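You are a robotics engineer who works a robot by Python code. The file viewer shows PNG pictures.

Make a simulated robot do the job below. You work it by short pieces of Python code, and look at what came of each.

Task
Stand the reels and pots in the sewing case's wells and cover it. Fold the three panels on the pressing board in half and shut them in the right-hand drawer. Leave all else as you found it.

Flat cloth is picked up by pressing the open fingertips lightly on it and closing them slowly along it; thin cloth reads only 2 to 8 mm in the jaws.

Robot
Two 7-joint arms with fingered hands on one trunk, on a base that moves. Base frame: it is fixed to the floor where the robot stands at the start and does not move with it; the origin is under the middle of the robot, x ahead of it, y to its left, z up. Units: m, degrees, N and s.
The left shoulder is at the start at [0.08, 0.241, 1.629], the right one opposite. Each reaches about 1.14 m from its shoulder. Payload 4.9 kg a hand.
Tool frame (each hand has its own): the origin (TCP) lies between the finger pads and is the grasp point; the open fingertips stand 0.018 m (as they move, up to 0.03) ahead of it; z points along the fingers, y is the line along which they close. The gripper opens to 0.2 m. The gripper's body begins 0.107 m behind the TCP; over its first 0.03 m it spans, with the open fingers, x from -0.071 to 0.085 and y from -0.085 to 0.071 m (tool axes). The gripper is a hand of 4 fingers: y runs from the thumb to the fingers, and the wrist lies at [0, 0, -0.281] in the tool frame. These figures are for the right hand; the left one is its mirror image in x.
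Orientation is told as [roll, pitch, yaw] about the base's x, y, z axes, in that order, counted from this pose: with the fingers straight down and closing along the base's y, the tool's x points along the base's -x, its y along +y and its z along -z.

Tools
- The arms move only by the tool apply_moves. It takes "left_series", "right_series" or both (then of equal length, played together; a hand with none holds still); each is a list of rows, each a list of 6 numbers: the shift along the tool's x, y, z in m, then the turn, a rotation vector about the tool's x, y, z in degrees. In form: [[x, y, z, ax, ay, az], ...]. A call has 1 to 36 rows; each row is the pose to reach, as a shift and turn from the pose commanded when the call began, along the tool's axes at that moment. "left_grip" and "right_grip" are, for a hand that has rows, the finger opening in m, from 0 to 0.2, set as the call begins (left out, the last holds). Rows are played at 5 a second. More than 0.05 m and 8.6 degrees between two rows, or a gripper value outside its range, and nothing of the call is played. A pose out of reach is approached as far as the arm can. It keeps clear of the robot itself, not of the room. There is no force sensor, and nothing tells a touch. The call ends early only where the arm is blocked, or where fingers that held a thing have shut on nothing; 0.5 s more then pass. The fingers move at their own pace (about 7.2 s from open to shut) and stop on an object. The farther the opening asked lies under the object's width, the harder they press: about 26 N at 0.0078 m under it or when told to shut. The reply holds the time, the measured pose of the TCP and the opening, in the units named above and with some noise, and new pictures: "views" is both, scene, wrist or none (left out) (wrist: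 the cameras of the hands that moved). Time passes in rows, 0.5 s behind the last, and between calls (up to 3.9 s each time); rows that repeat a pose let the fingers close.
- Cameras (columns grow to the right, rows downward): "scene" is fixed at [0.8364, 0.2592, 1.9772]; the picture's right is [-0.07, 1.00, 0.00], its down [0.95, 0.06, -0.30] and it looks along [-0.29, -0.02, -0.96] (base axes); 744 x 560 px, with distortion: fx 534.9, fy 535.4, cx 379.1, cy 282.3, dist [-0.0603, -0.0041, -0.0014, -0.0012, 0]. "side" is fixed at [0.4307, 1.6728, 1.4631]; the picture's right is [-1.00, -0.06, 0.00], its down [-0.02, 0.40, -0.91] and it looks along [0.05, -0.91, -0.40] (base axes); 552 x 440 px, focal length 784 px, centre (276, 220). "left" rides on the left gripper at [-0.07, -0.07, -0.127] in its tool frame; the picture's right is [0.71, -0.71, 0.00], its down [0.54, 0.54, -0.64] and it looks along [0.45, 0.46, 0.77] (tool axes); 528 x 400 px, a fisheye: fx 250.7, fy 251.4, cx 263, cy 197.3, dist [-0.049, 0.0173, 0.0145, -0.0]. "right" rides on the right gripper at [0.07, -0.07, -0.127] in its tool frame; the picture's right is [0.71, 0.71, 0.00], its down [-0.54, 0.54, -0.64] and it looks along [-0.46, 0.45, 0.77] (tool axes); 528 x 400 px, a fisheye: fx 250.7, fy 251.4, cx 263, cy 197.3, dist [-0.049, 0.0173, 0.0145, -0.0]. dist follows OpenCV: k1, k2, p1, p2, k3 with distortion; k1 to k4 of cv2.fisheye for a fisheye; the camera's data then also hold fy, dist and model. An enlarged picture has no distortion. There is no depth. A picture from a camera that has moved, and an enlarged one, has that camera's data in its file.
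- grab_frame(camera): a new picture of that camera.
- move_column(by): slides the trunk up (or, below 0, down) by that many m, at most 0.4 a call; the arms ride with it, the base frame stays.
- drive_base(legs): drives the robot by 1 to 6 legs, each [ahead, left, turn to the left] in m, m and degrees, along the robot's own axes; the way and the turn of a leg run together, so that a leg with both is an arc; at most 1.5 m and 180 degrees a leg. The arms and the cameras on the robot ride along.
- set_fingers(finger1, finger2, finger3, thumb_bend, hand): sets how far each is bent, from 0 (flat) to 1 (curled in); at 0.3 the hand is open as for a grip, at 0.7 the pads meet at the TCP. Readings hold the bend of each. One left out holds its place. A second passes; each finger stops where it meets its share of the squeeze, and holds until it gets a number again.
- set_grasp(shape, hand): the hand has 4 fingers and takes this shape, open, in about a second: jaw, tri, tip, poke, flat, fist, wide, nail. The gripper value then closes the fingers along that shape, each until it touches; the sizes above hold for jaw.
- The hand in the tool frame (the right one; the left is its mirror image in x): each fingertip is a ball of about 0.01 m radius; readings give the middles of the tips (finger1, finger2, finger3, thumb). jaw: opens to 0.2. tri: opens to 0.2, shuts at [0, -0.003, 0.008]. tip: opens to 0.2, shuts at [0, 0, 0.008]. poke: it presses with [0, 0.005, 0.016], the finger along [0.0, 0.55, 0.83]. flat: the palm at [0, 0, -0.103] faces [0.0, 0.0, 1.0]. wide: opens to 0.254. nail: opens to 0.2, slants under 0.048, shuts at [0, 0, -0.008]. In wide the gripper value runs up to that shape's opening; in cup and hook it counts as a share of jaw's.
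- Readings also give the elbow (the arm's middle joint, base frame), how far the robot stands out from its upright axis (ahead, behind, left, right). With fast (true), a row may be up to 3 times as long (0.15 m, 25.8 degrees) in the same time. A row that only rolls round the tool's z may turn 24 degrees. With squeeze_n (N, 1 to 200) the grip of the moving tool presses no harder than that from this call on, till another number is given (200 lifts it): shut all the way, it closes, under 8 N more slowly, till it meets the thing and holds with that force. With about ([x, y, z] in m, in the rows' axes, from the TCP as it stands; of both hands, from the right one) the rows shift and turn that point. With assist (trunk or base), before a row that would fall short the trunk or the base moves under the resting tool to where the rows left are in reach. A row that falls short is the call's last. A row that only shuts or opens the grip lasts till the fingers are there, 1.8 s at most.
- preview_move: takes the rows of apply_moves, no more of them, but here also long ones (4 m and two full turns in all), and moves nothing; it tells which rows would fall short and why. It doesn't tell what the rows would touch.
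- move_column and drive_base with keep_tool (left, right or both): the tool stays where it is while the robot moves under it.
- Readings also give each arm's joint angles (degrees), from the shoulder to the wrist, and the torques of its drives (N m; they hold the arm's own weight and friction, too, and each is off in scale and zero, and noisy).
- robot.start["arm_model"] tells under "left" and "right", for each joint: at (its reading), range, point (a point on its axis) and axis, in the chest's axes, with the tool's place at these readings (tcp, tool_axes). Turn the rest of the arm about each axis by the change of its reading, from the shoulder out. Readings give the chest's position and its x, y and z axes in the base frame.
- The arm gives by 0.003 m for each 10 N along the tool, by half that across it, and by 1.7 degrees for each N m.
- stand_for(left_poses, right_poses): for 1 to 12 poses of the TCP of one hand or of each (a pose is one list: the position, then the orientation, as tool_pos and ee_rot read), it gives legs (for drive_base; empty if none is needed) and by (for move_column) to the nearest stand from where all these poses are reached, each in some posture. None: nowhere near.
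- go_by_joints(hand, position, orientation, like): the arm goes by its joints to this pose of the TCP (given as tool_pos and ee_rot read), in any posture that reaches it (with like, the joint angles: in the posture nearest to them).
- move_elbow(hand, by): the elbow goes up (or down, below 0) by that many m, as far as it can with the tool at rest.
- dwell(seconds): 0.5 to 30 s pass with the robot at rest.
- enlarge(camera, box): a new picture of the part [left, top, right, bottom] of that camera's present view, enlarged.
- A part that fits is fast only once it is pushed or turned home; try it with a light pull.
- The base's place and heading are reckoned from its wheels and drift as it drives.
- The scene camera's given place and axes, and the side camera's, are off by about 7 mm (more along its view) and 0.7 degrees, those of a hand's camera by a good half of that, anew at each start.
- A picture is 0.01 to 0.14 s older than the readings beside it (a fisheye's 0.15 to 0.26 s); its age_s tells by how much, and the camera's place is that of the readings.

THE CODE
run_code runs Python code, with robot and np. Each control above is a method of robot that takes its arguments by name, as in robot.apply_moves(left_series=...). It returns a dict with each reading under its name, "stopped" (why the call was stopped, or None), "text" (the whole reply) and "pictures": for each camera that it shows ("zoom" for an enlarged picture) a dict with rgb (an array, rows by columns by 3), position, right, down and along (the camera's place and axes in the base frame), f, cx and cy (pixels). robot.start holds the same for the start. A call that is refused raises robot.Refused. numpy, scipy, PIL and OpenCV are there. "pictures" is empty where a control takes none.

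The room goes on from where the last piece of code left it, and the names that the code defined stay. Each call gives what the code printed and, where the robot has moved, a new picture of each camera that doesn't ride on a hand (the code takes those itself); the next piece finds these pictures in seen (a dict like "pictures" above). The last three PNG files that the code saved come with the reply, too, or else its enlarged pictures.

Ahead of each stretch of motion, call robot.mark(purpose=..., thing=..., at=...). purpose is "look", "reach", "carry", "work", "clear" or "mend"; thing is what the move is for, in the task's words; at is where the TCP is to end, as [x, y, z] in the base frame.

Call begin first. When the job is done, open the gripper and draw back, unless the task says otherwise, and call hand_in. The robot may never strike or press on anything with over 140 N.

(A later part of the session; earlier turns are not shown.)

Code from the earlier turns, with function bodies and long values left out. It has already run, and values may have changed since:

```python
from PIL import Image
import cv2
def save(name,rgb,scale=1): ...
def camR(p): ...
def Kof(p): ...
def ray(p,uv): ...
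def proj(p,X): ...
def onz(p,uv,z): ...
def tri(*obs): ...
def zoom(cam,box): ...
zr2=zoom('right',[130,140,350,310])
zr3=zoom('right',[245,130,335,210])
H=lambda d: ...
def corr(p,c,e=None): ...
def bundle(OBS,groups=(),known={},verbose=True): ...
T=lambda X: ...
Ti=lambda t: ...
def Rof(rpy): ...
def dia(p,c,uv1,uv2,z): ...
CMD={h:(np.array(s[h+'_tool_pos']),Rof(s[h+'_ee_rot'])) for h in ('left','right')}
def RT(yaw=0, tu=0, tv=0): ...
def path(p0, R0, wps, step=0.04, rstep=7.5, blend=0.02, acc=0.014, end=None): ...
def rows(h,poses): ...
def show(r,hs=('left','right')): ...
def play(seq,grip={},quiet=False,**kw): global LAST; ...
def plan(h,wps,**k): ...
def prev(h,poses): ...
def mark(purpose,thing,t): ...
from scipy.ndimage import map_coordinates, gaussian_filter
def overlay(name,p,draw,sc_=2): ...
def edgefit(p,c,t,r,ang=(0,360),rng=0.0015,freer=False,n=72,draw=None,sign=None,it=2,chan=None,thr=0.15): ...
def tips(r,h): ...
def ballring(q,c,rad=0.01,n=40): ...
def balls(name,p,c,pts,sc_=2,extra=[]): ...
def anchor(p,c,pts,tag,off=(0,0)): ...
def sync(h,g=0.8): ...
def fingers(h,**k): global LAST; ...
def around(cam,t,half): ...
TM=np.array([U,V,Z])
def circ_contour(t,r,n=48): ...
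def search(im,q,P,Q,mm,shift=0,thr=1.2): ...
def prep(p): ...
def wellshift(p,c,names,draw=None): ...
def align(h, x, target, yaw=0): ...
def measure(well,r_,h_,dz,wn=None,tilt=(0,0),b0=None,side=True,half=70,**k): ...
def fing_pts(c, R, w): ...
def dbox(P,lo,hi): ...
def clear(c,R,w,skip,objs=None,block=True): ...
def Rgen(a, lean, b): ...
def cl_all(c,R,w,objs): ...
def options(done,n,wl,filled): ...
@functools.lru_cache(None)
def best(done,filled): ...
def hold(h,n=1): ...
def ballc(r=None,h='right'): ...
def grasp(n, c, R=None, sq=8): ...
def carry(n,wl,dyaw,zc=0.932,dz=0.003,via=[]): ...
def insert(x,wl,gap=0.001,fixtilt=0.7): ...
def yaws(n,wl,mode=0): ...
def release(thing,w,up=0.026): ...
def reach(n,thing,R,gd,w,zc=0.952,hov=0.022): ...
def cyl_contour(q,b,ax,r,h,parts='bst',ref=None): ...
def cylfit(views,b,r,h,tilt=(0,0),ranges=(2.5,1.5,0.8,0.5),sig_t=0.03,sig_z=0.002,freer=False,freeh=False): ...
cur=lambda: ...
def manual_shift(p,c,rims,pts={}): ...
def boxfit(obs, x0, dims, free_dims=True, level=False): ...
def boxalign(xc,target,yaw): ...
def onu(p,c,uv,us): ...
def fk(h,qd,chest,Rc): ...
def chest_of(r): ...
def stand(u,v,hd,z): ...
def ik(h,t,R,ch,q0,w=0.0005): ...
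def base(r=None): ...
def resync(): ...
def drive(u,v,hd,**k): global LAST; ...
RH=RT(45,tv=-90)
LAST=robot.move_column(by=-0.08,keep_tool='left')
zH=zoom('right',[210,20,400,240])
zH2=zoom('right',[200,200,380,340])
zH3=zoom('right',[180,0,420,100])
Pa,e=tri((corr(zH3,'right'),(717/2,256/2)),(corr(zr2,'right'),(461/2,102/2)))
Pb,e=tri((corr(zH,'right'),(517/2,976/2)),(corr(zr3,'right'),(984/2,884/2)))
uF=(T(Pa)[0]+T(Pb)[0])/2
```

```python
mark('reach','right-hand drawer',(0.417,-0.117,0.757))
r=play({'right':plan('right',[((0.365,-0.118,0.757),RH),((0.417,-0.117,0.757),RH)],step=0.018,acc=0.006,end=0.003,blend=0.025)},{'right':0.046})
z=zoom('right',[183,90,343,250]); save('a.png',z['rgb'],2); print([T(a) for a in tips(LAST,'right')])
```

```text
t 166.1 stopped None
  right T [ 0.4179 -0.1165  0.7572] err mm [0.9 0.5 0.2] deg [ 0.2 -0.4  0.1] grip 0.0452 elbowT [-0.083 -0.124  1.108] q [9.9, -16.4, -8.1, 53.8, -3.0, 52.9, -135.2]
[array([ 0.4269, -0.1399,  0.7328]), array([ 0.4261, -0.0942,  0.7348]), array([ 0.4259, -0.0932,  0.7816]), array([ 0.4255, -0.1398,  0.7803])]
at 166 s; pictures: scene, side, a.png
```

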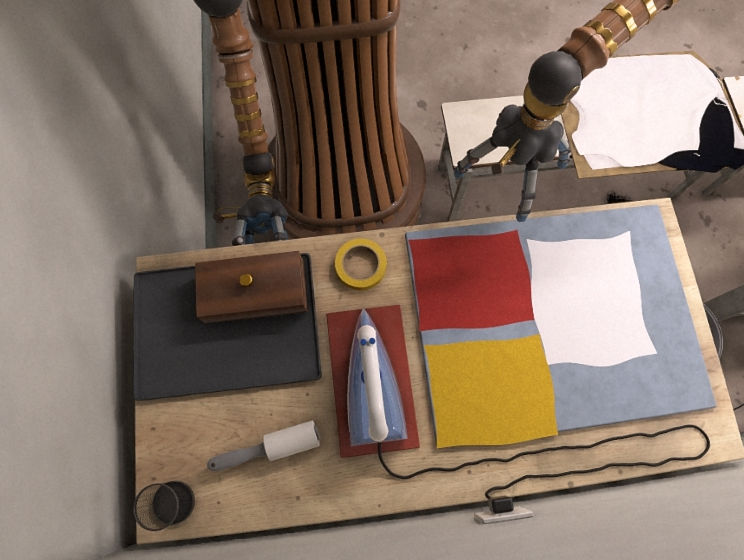

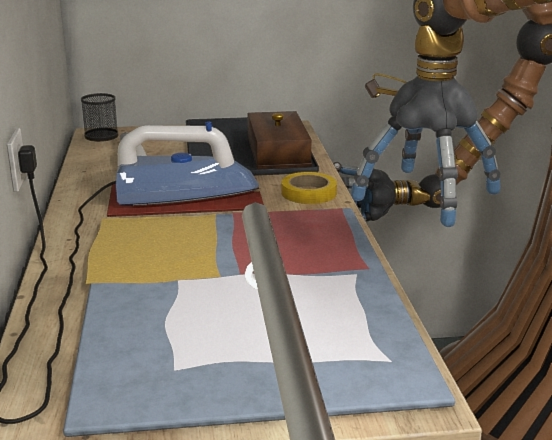

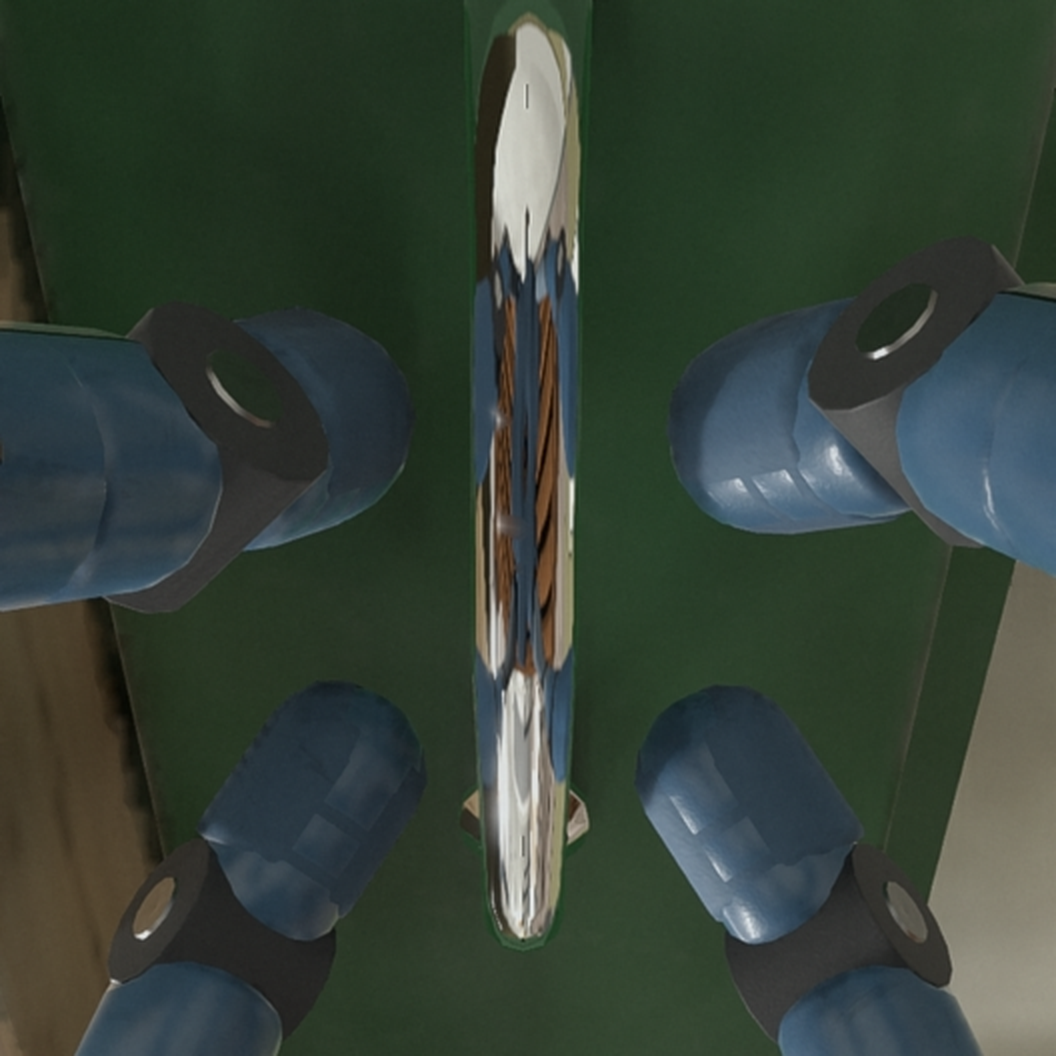

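```python
p0=T(CMD['right'][0])
r=play({'right':[(Ti(p0+[0,0,0.0007]),CMD['right'][1])]},{'right':0.0},squeeze_n=22); print(r['right_fingertips'],r['right_joint torques'])
mark('work','right-hand drawer',(0.20,-0.117,0.757))
p0=T(CMD['right'][0])
r=play({'right':plan('right',[((0.21,p0[1],p0[2]),None)],step=0.014,acc=0.004)}); print(r['right_fingertips'],r['right_joint torques'])
save('a.png',zoom('scene',[150,110,380,280])['rgb'],1.5); save('b.png',zoom('side',[300,110,500,270])['rgb'],1.5)
```

```text
t 168.2 stopped None
  right T [ 0.4214 -0.1169  0.7587] err mm [4.4 0.1 1. ] deg [ 0.2 -0.4  0.1] grip 0.0123 elbowT [-0.083 -0.124  1.108] q [10.0, -16.4, -8.1, 54.2, -3.0, 52.5, -135.2]
[[0.0072, -0.0007, 0.0044], [-0.0003, 0.01, 0.0058], [-0.0093, 0.0003, 0.0049], [0.0005, -0.0109, 0.0049]] [0.43, -3.28, -0.16, 5.55, 0.0, 1.71, 0.05]
t 172.3 stopped None
  right T [ 0.2126 -0.1171  0.7583] err mm [ 2.6 -0.1  0.6] deg [ 0.2 -0.4  0.1] grip 0.0085 elbowT [-0.203 -0.119  1.149] q [6.6, -32.5, -2.8, 56.9, -4.8, 65.9, -134.2]
[[0.0077, -0.0008, 0.0061], [-0.0023, 0.0104, 0.0061], [-0.0096, -0.0003, 0.0056], [-0.0008, -0.0108, 0.0062]] [0.35, -9.06, -0.19, 1.88, -0.17, 1.08, 0.02]
at 172 s; pictures: scene, side, a.png, b.png
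```

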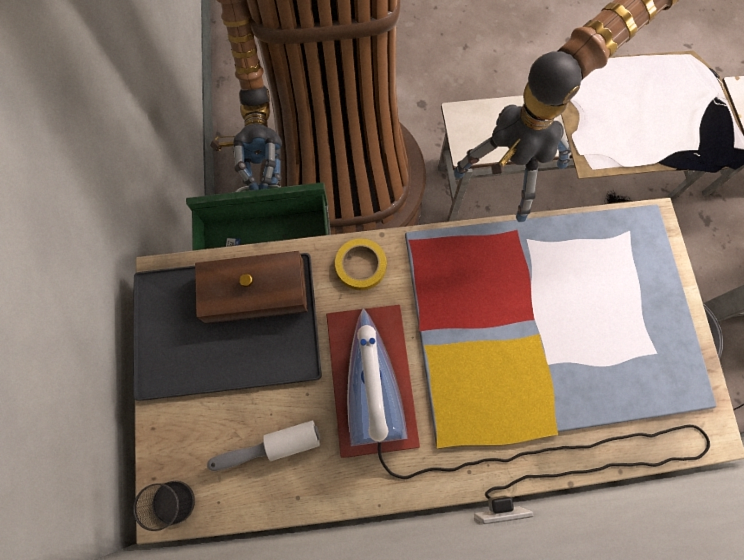

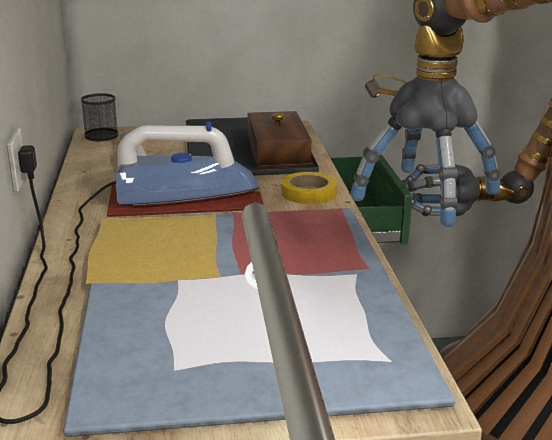

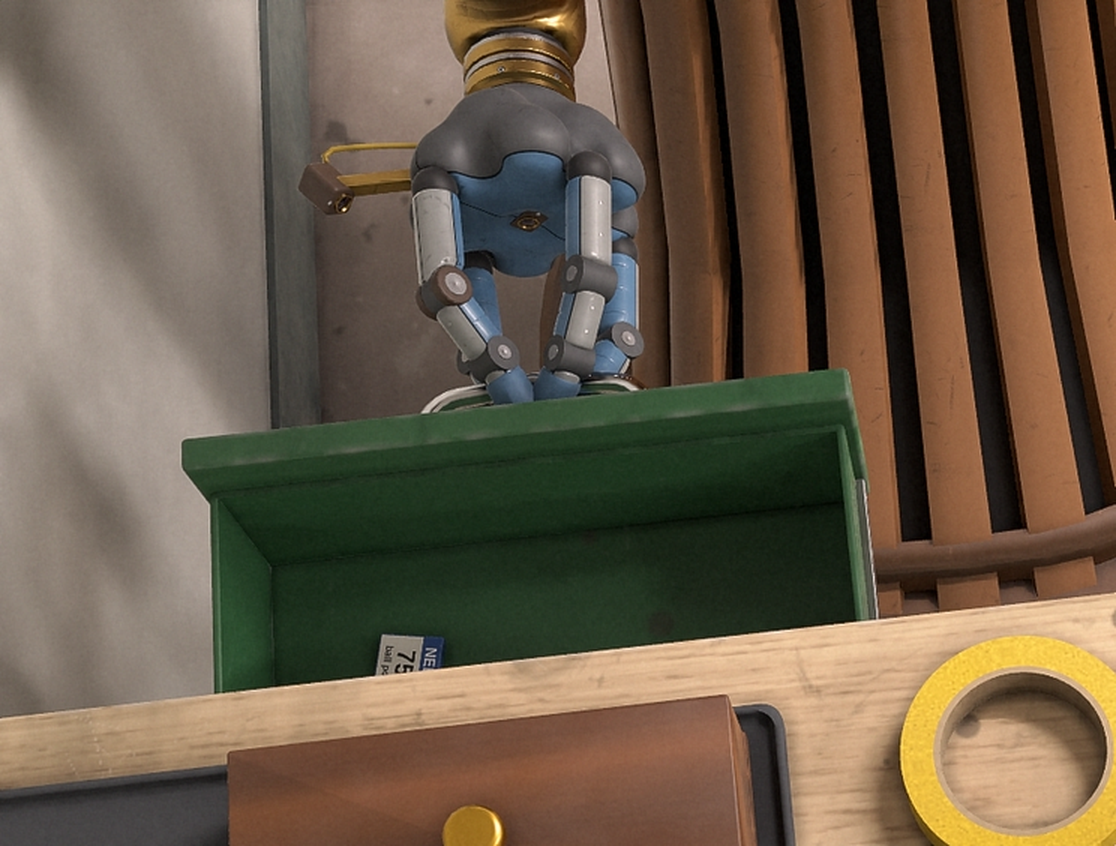

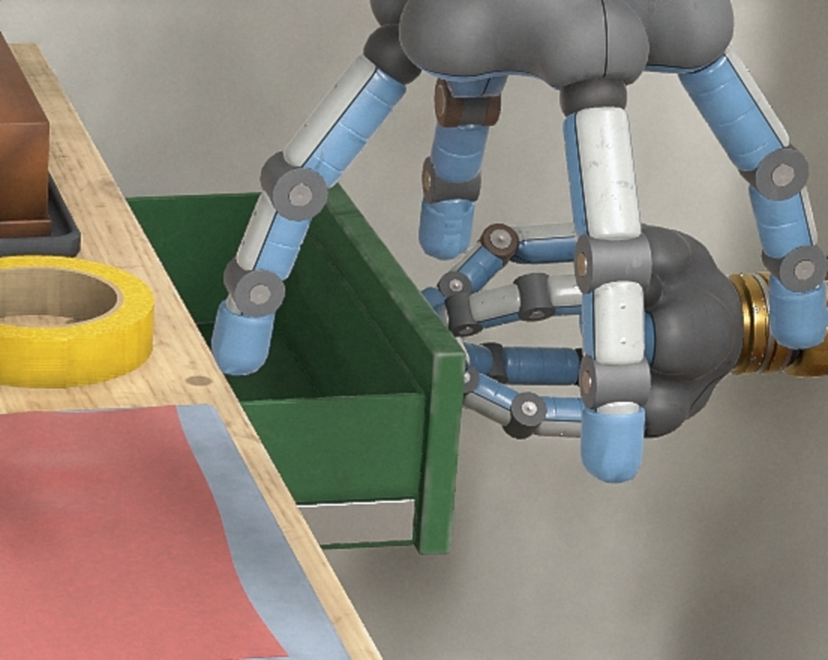

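```python
mark('work','right-hand drawer',(0.11,-0.117,0.757))
for u_ in (0.18,0.155,0.13,0.108):
    r=play({'right':plan('right',[((u_,p0[1],p0[2]),None)],step=0.01,acc=0.006)})
    e=T(np.array(r['right_tool_pos']))[0]-u_; print(e,r['right_joint torques'])
    if e>0.005: break
zSD=zoom('scene',[150,110,380,280]); save('a.png',zSD['rgb'],2); zDD=zoom('side',[300,110,500,270]); save('b.png',zDD['rgb'],2)
```

```text
t 173.6 stopped None
  right T [ 0.182  -0.1172  0.7582] err mm [ 2.  -0.2  0.5] deg [ 0.1 -0.4  0.1] grip 0.0085 elbowT [-0.214 -0.118  1.155] q [6.5, -34.1, -2.2, 55.8, -5.1, 68.7, -134.1]
0.0020169804531235402 [0.2, -10.08, 0.32, 1.38, -0.09, 0.89, 0.1]
t 175.0 stopped None
  right T [ 0.1567 -0.1173  0.7582] err mm [ 1.7 -0.3  0.5] deg [ 0.1 -0.4  0.1] grip 0.0085 elbowT [-0.222 -0.118  1.16 ] q [6.4, -35.3, -1.8, 54.5, -5.4, 71.2, -134.1]
0.0016773629495833997 [0.19, -11.29, 0.34, 0.58, 0.01, 0.83, 0.06]
t 176.3 stopped None
  right T [ 0.1327 -0.1172  0.7581] err mm [ 2.7 -0.2  0.4] deg [ 0.1 -0.4  0.1] grip 0.0085 elbowT [-0.228 -0.118  1.163] q [6.3, -36.2, -1.5, 53.0, -5.5, 73.6, -134.1]
0.0026890070026502344 [-0.1, -11.81, 0.22, -0.3, -0.21, 0.89, 0.08]
t 177.4 stopped None
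  right T [ 0.1099 -0.1173  0.7581] err mm [ 1.9 -0.3  0.4] deg [ 0.1 -0.4  0.1] grip 0.0085 elbowT [-0.234 -0.118  1.166] q [6.2, -37.0, -1.1, 51.3, -5.6, 76.1, -134.1]
0.0018803656589471834 [0.17, -12.38, -0.1, -0.77, -0.29, 0.96, 0.02]
at 177 s; pictures: scene, side, a.png, b.png
```

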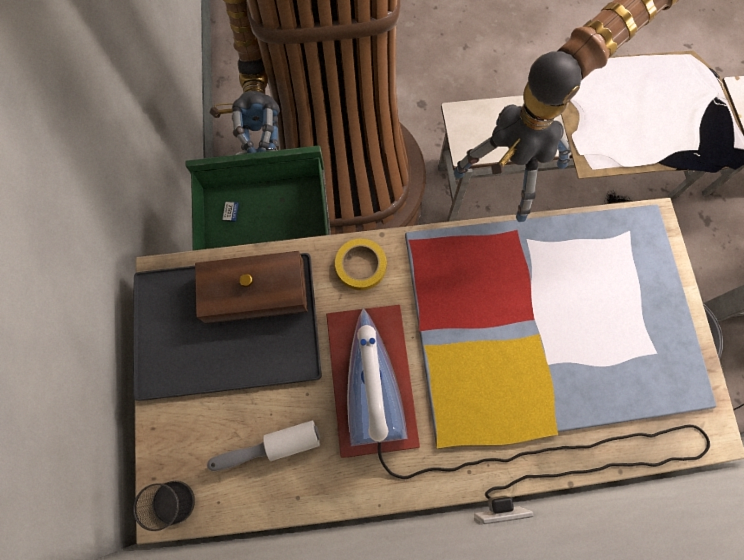

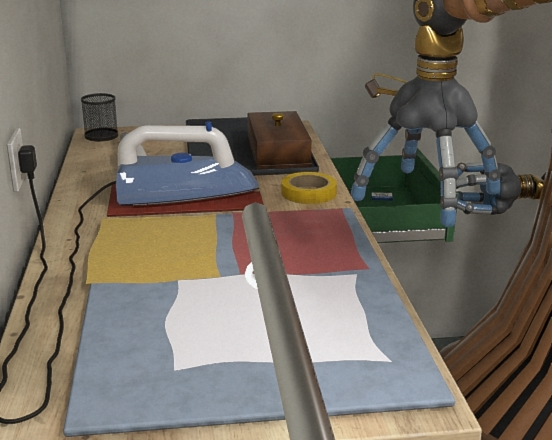

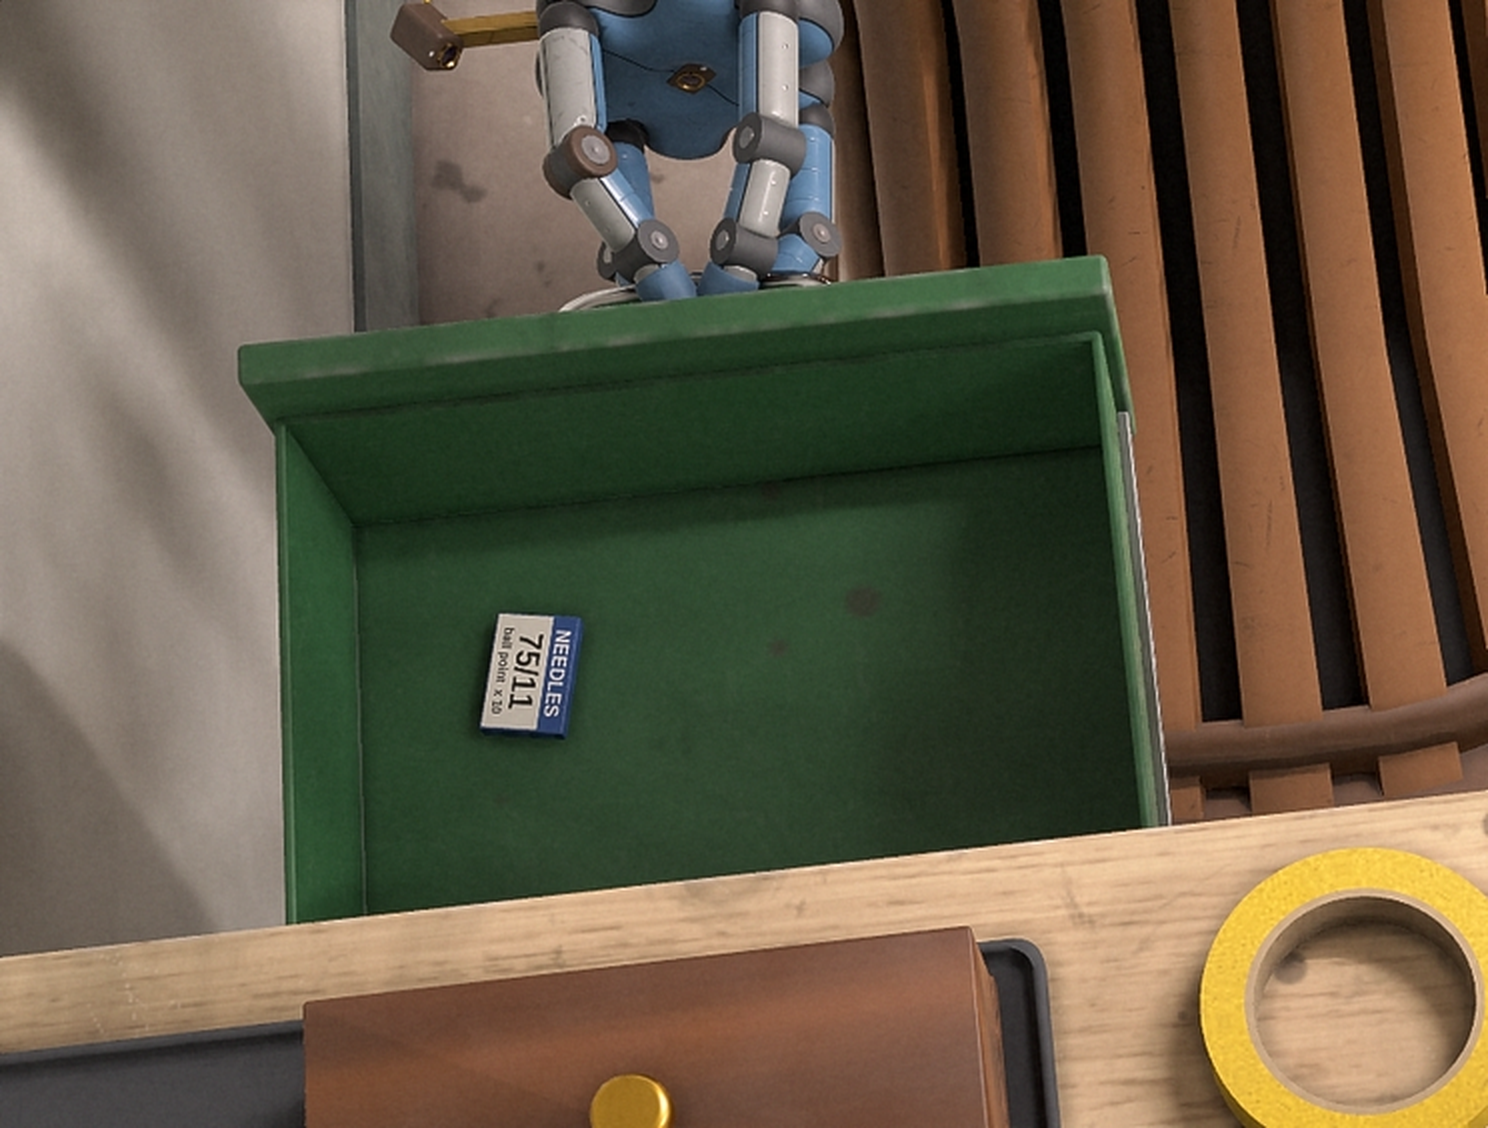

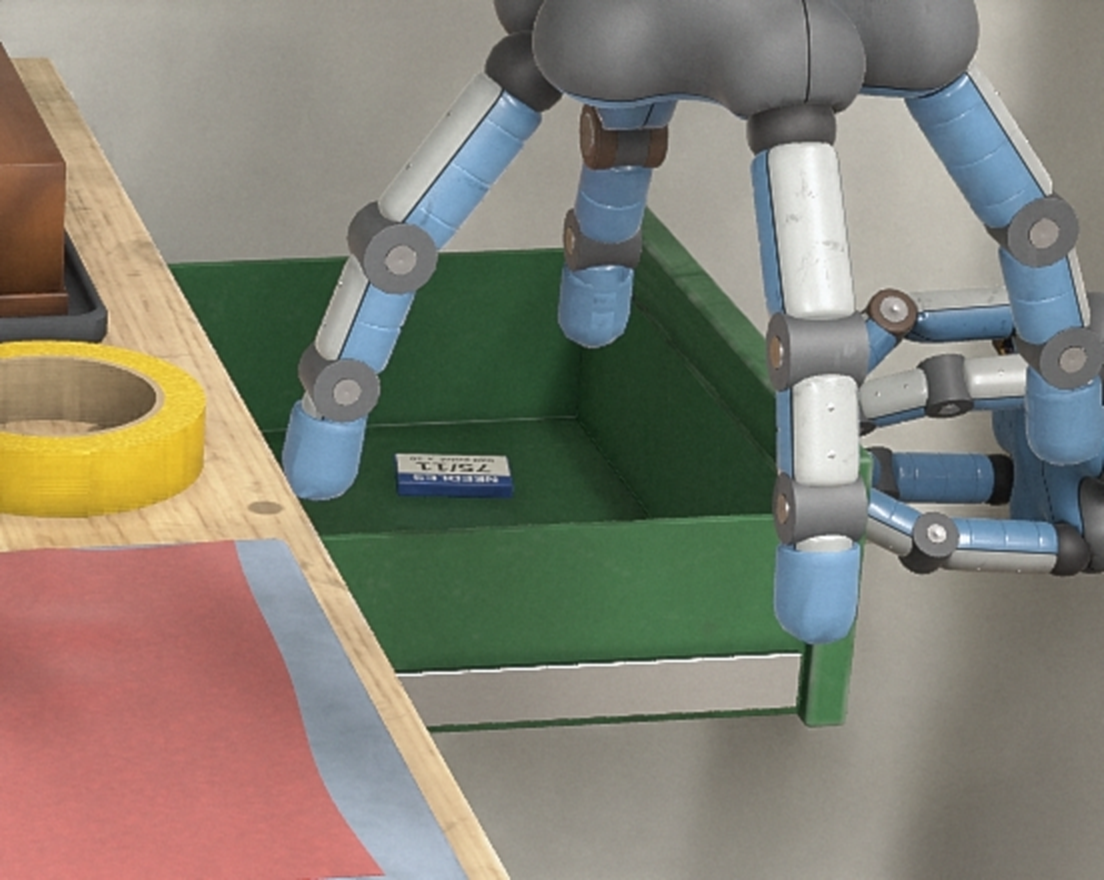

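```python
a_=corr(zSD,'scene'); b_=corr(zDD,'side')
for n,ua,ub in [('floor front right',(357,526),(579,416)),('needles',(498,614),(506,453)),('front top right',(240,347),(645,208))]:
    P,e=tri((a_,np.array(ua)/2),(b_,np.array(ub)/2)); print(n,T(P),e)
print('rim z', [T(onz(b_,np.array(uv)/2,z_)).round(3) for uv in [(550,250),(700,517)] for z_ in (0.79,0.795)])
for uv in [(284,422),(1094,341),(1152,825),(293,922),(240,385),(1105,293)]: print(uv,T(onz(a_,np.array(uv)/2,0.793)),T(onz(a_,np.array(uv)/2,0.816)))
zP=zoom('scene',[390,200,700,460])
q=corr(zP,'scene'); im=zP['rgb'].astype(float); R_,G_,B_=[gaussian_filter(im[...,i],1) for i in range(3)]
def outline(mask,q,z,eps=1.5):
    m=cv2.morphologyEx(mask.astype(np.uint8),cv2.MORPH_OPEN,np.ones((3,3))); cs,_=cv2.findContours(m,cv2.RETR_EXTERNAL,cv2.CHAIN_APPROX_NONE); c=max(cs,key=cv2.contourArea)[:,0]+0.5
    return np.array([T(onz(q,p,z))[:2] for p in c[::2]])
def masks(im):
    R_,G_,B_=[gaussian_filter(im[...,i].astype(float),1) for i in range(3)]
    return dict(red=(R_>1.9*G_)&(R_>60),yellow=(R_>2.2*B_)&(G_>1.9*B_)&(G_>0.6*R_)&(R_>60),white=(R_>190)&(G_>180)&(B_>180))
M=masks(zP['rgb']); M['red'][:,:20]=False
OUT={k:outline(m,q,0.8725) for k,m in M.items()}
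import matplotlib; matplotlib.use('Agg')
```

```text
floor front right [ 0.1652 -0.2739  0.7108] [0.0006, 0.0006]
needles [ 0.216  -0.2159  0.7178] [0.0003, 0.0003]
front top right [ 0.1368 -0.2878  0.8081] [0.0005, 0.0005]
rim z [array([ 0.181, -0.286,  0.79 ]), array([ 0.185, -0.272,  0.795]), array([0.207, 0.032, 0.79 ]), array([0.211, 0.044, 0.795])]
(284, 422) [ 0.163  -0.2763  0.793 ] [ 0.1767 -0.2689  0.816 ]
(1094, 341) [0.1655 0.0393 0.793 ] [0.1791 0.0406 0.816 ]
(1152, 825) [0.3715 0.043  0.793 ] [0.3812 0.0442 0.816 ]
(293, 922) [ 0.3718 -0.2767  0.793 ] [ 0.3814 -0.2693  0.816 ]
(240, 385) [ 0.1447 -0.293   0.793 ] [ 0.1588 -0.2853  0.816 ]
(1105, 293) [0.1448 0.0455 0.793 ] [0.1588 0.0466 0.816 ]
Traceback (most recent call last):
  File "code70", line 17, in <module>
    import matplotlib; matplotlib.use('Agg')
    ^^^^^^^^^^^^^^^^^
ModuleNotFoundError: No module named 'matplotlib'
at 177 s; pictures: 292_zoom.png
```

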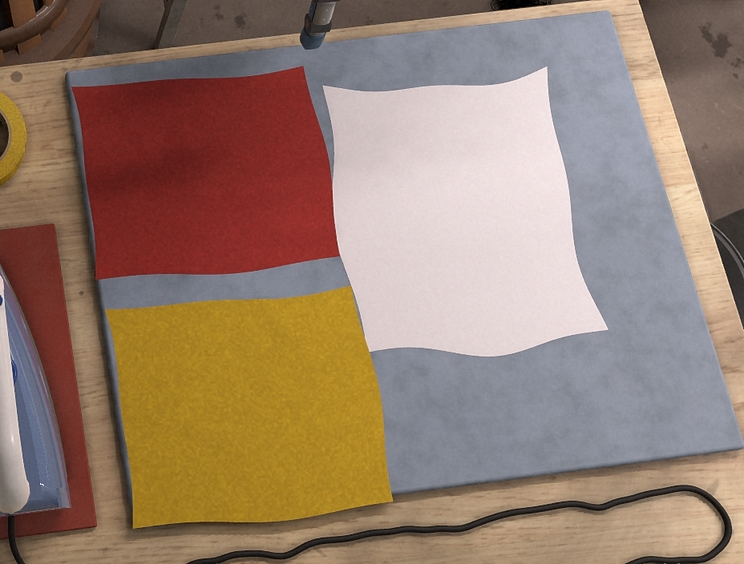

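```python
def topview(name,p,c,z,u0,u1,v0,v1,res=0.0005,marks=[]):
    q=corr(p,c); us=np.arange(u0,u1,res); vs=np.arange(v0,v1,res); UU,VV=np.meshgrid(us,vs,indexing='ij')
    uv=proj(q,np.stack([UU.ravel(),VV.ravel(),np.full(UU.size,z)],1)@TM).astype(np.float32).reshape(*UU.shape,2)-0.5
    im=cv2.remap(p['rgb'].astype(np.uint8),uv[...,0],uv[...,1],cv2.INTER_CUBIC); ov=im.copy()
    for u_ in np.arange(np.ceil(u0/0.05)*0.05,u1,0.05):
        y=int(round((u_-u0)/res)); cv2.line(ov,(0,y),(im.shape[1],y),(0,255,255),1); cv2.putText(im,f'{u_:.2f}',(2,y-3),0,0.5,(0,255,255),1); cv2.putText(ov,f'{u_:.2f}',(2,y-3),0,0.5,(0,255,255),1)
    for v_ in np.arange(np.ceil(v0/0.05)*0.05,v1,0.05):
        x_=int(round((v_-v0)/res)); cv2.line(ov,(x_,0),(x_,im.shape[0]),(0,255,255),1); cv2.putText(im,f'{v_:.2f}',(x_+2,14),0,0.5,(0,255,255),1); cv2.putText(ov,f'{v_:.2f}',(x_+2,14),0,0.5,(0,255,255),1)
    im=cv2.addWeighted(im,0.7,ov,0.3,0)
    for m in marks: cv2.circle(im,(int((m[1]-v0)/res),int((m[0]-u0)/res)),int(0.01/res),(0,255,0),1)
    Image.fromarray(im).save(name)
zP=zoom('scene',[325,195,700,465]); topview('a.png',zP,'scene',0.8725,0.40,0.93,0.08,0.78)
z=zoom('scene',[500,285,590,378]); save('b.png',z['rgb'],1.5)
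z=zoom('side',[70,240,170,300]); save('c.png',z['rgb'],2)
```

```text
at 177 s; pictures: a.png, b.png, c.png
```

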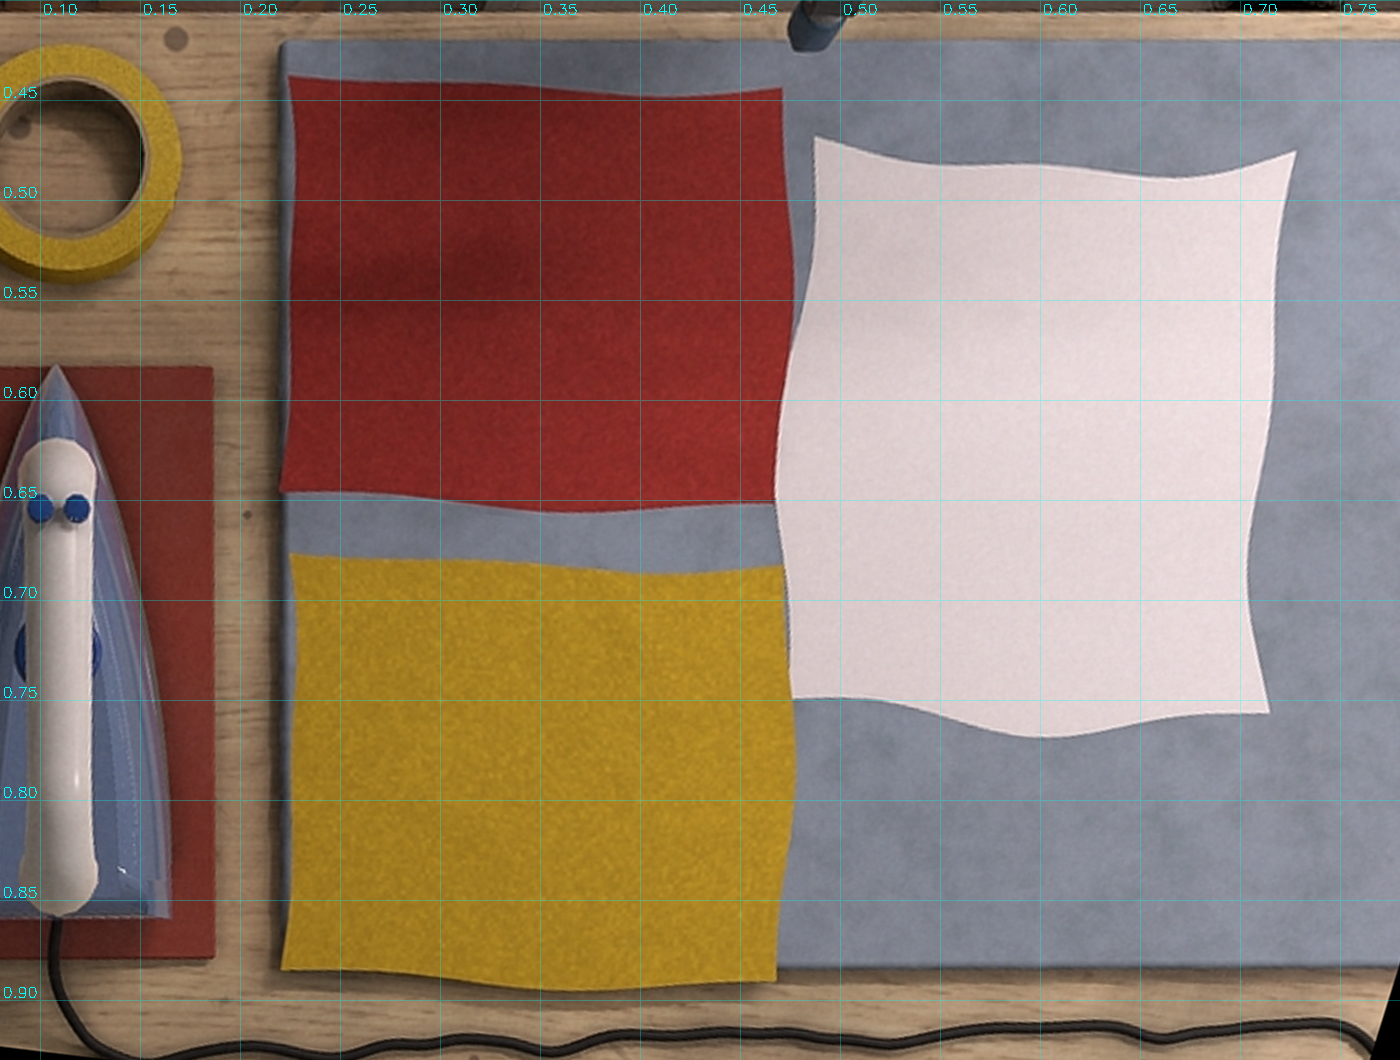

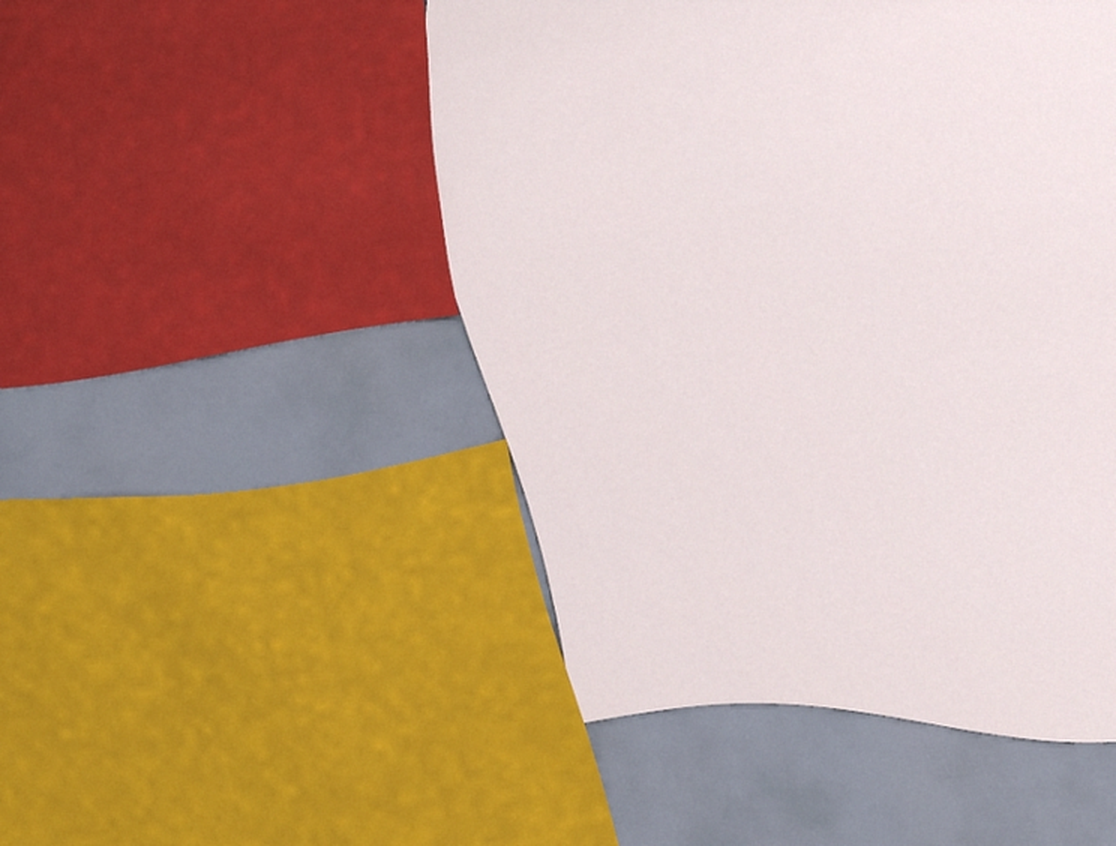

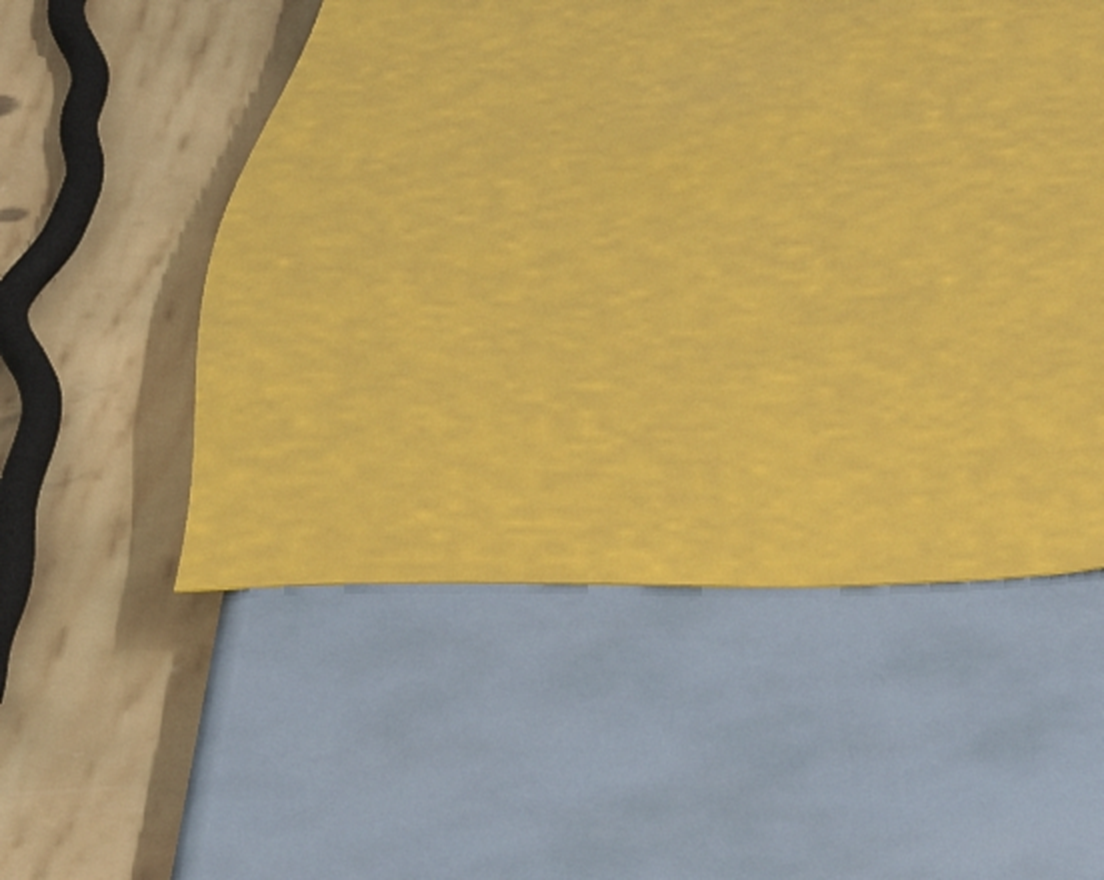

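```python
LEAN=6
RR=RT(-45,tu=-LEAN); RLf=RT(-135,tu=LEAN)
def inner(h,R,w):
    # offset (table frame) from the TCP to the middle of the two inner fingertips at opening w
    sg=1 if h=='right' else -1; Rt=TM@R; P=[Rt@(np.array(d)*(w/2+0.01)+[0,0,0.008]) for d in ([1,0,0],[0,1,0],[-1,0,0],[0,-1,0])]
    P.sort(key=lambda a:-sg*a[1]); return (P[0]+P[1])/2
print(inner('right',RR,0.08),inner('left',RLf,0.08))
ZC=0.8725
mR=np.array([0.543,0.2255+0.024,ZC+0.01]); mL=np.array([0.549,0.477-0.024,ZC+0.01])
tR=mR-inner('right',RR,0.08); tL=mL-inner('left',RLf,0.08); print(tR,tL)
p0=T(CMD['right'][0])
qr=plan('right',[((0.06,-0.125,0.758),RH),((0.075,-0.15,0.87),RT(45,tv=-80)),((0.27,-0.09,0.99),RT(20,tv=-30)),(tR+[-0.03,-0.02,0.09],RR),(tR+[0,0,0.03],RR)],step=0.035,acc=0.008,blend=0.04)
print(len(qr),prev('right',qr)[:600])
ch=chest_of(LAST); qs,e,el=ik('left',tL+[0,0,0.08],RLf,ch,np.array([5,15,0,85,0,-100,-60.])); print(qs,e,el)
q0=np.array(LAST['left_joint angles'])
for a in np.linspace(0,1,9):
    p,R,pts=fk('left',q0+(qs-q0)*a,*ch); print(T(p).round(2),T(R[:,2]).round(2),T(pts[3]).round(2))
```

```text
[ 0.      0.0343 -0.0117] [ 0.     -0.0343 -0.0117]
[0.543  0.2152 0.8942] [0.549  0.4873 0.8942]
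30 right hand would fall short: row 10, 11, 12, 13, 14, 15, 16, 17, 18, 19, 20, 21, 22, 23, 24, 25, 26, 27, 28, 29, 30 (row 10: joint 2, 7 at its end (1 is at the shoulder); short by 0.004 m and 1.0 degrees; another posture of the arm reaches the last pose; with assist the robot looks for a place from which the rows are in reach)
right fingertips at the last pose, as now bent (base frame): [[0.487, 0.314, 0.92], [0.501, 0.318, 0.92], [0.5, 0.305, 0.921], [0.487, 0.301, 0.921]]
[  12.   16.    0.   96.   -7. -111.  -60.] 0.0 [0.16 0.37 1.13]
[0.35 0.45 1.  ] [-0. -0. -1.] [0.12 0.76 1.44]
[0.5  0.38 1.07] [ 0.28 -0.03 -0.96] [0.18 0.72 1.39]
[0.62 0.33 1.15] [ 0.49 -0.06 -0.87] [0.22 0.67 1.34]
[0.69 0.31 1.23] [ 0.62 -0.05 -0.78] [0.25 0.61 1.3 ]
[0.73 0.33 1.27] [ 0.67 -0.02 -0.74] [0.27 0.56 1.26]
[0.74 0.37 1.25] [ 0.63  0.04 -0.77] [0.26 0.5  1.22]
[0.72 0.41 1.18] [ 0.5   0.09 -0.86] [0.24 0.45 1.19]
[0.66 0.45 1.08] [ 0.29  0.11 -0.95] [0.21 0.4  1.16]
[0.55 0.49 0.97] [-0.01  0.11 -0.99] [0.16 0.37 1.13]
at 177 s; pictures: scene, side
```

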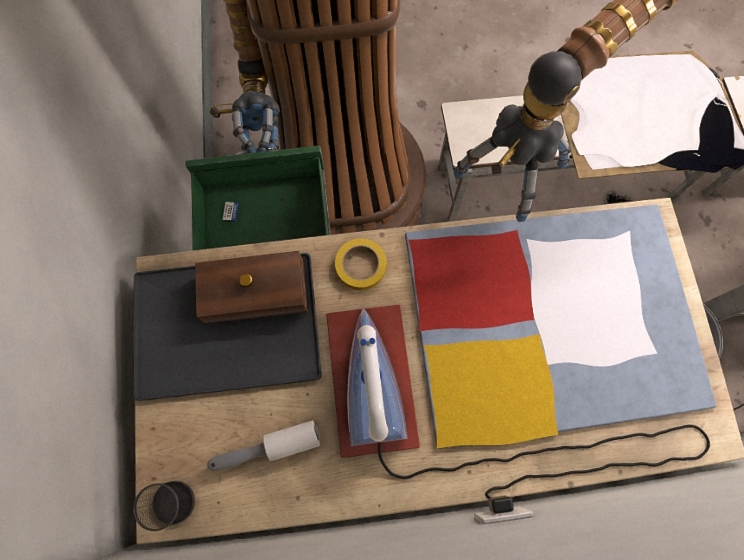

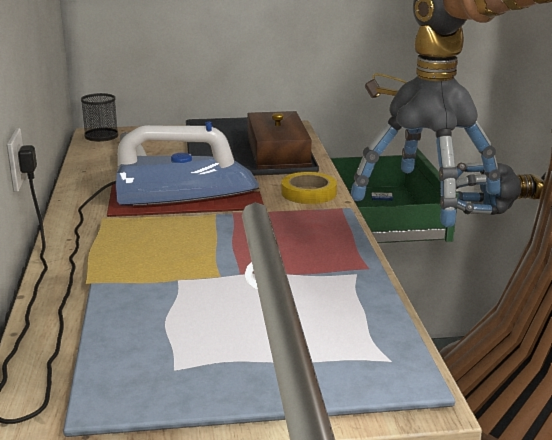

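```python
qr=plan('right',[((0.062,-0.12,0.758),RH),((0.075,-0.122,0.855),RT(45,tv=-82)),((0.24,-0.125,0.95),RT(45,tv=-45)),((0.35,-0.11,1.0),RT(35,tv=-15)),(tR+[-0.06,-0.06,0.10],RT(-35,tu=-4)),(tR+[0,0,0.03],RR)],step=0.035,acc=0.008,blend=0.04)
print(len(qr),prev('right',qr)[:400])
ql=plan('left',[(tL+[-0.06,0.02,0.09],RT(-110,tu=4)),(tL+[0,0,0.03],RLf)],step=0.03,acc=0.008,blend=0.04)
print(len(ql),prev('left',ql)[:400])
z=zoom('scene',[600,150,744,420]); save('a.png',z['rgb'],1.5)
z=zoom('left',[0,60,150,380]); save('b.png',z['rgb'],2)
z=zoom('side',[200,180,380,440]); save('c.png',z['rgb'],1.5)
```

```text
31 right hand would fall short: row 22 (row 22: joint 6 at its end (1 is at the shoulder); short by 0.02 m and 5.0 degrees; another posture of the arm reaches the last pose; with assist the robot looks for a place from which the rows are in reach)
right fingertips at the last pose, as now bent (base frame): [[0.487, 0.314, 0.92], [0.501, 0.318, 0.92], [0.5, 0.305, 0.921], [0.487, 0.301, 0.921]]
22 every row is in reach
left fingertips at the last pose, as now bent (base frame): [[0.388, 0.49, 0.908], [0.541, 0.519, 0.908], [0.513, 0.671, 0.924], [0.36, 0.642, 0.924]]
at 177 s; pictures: scene, side, a.png, b.png, c.png
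```

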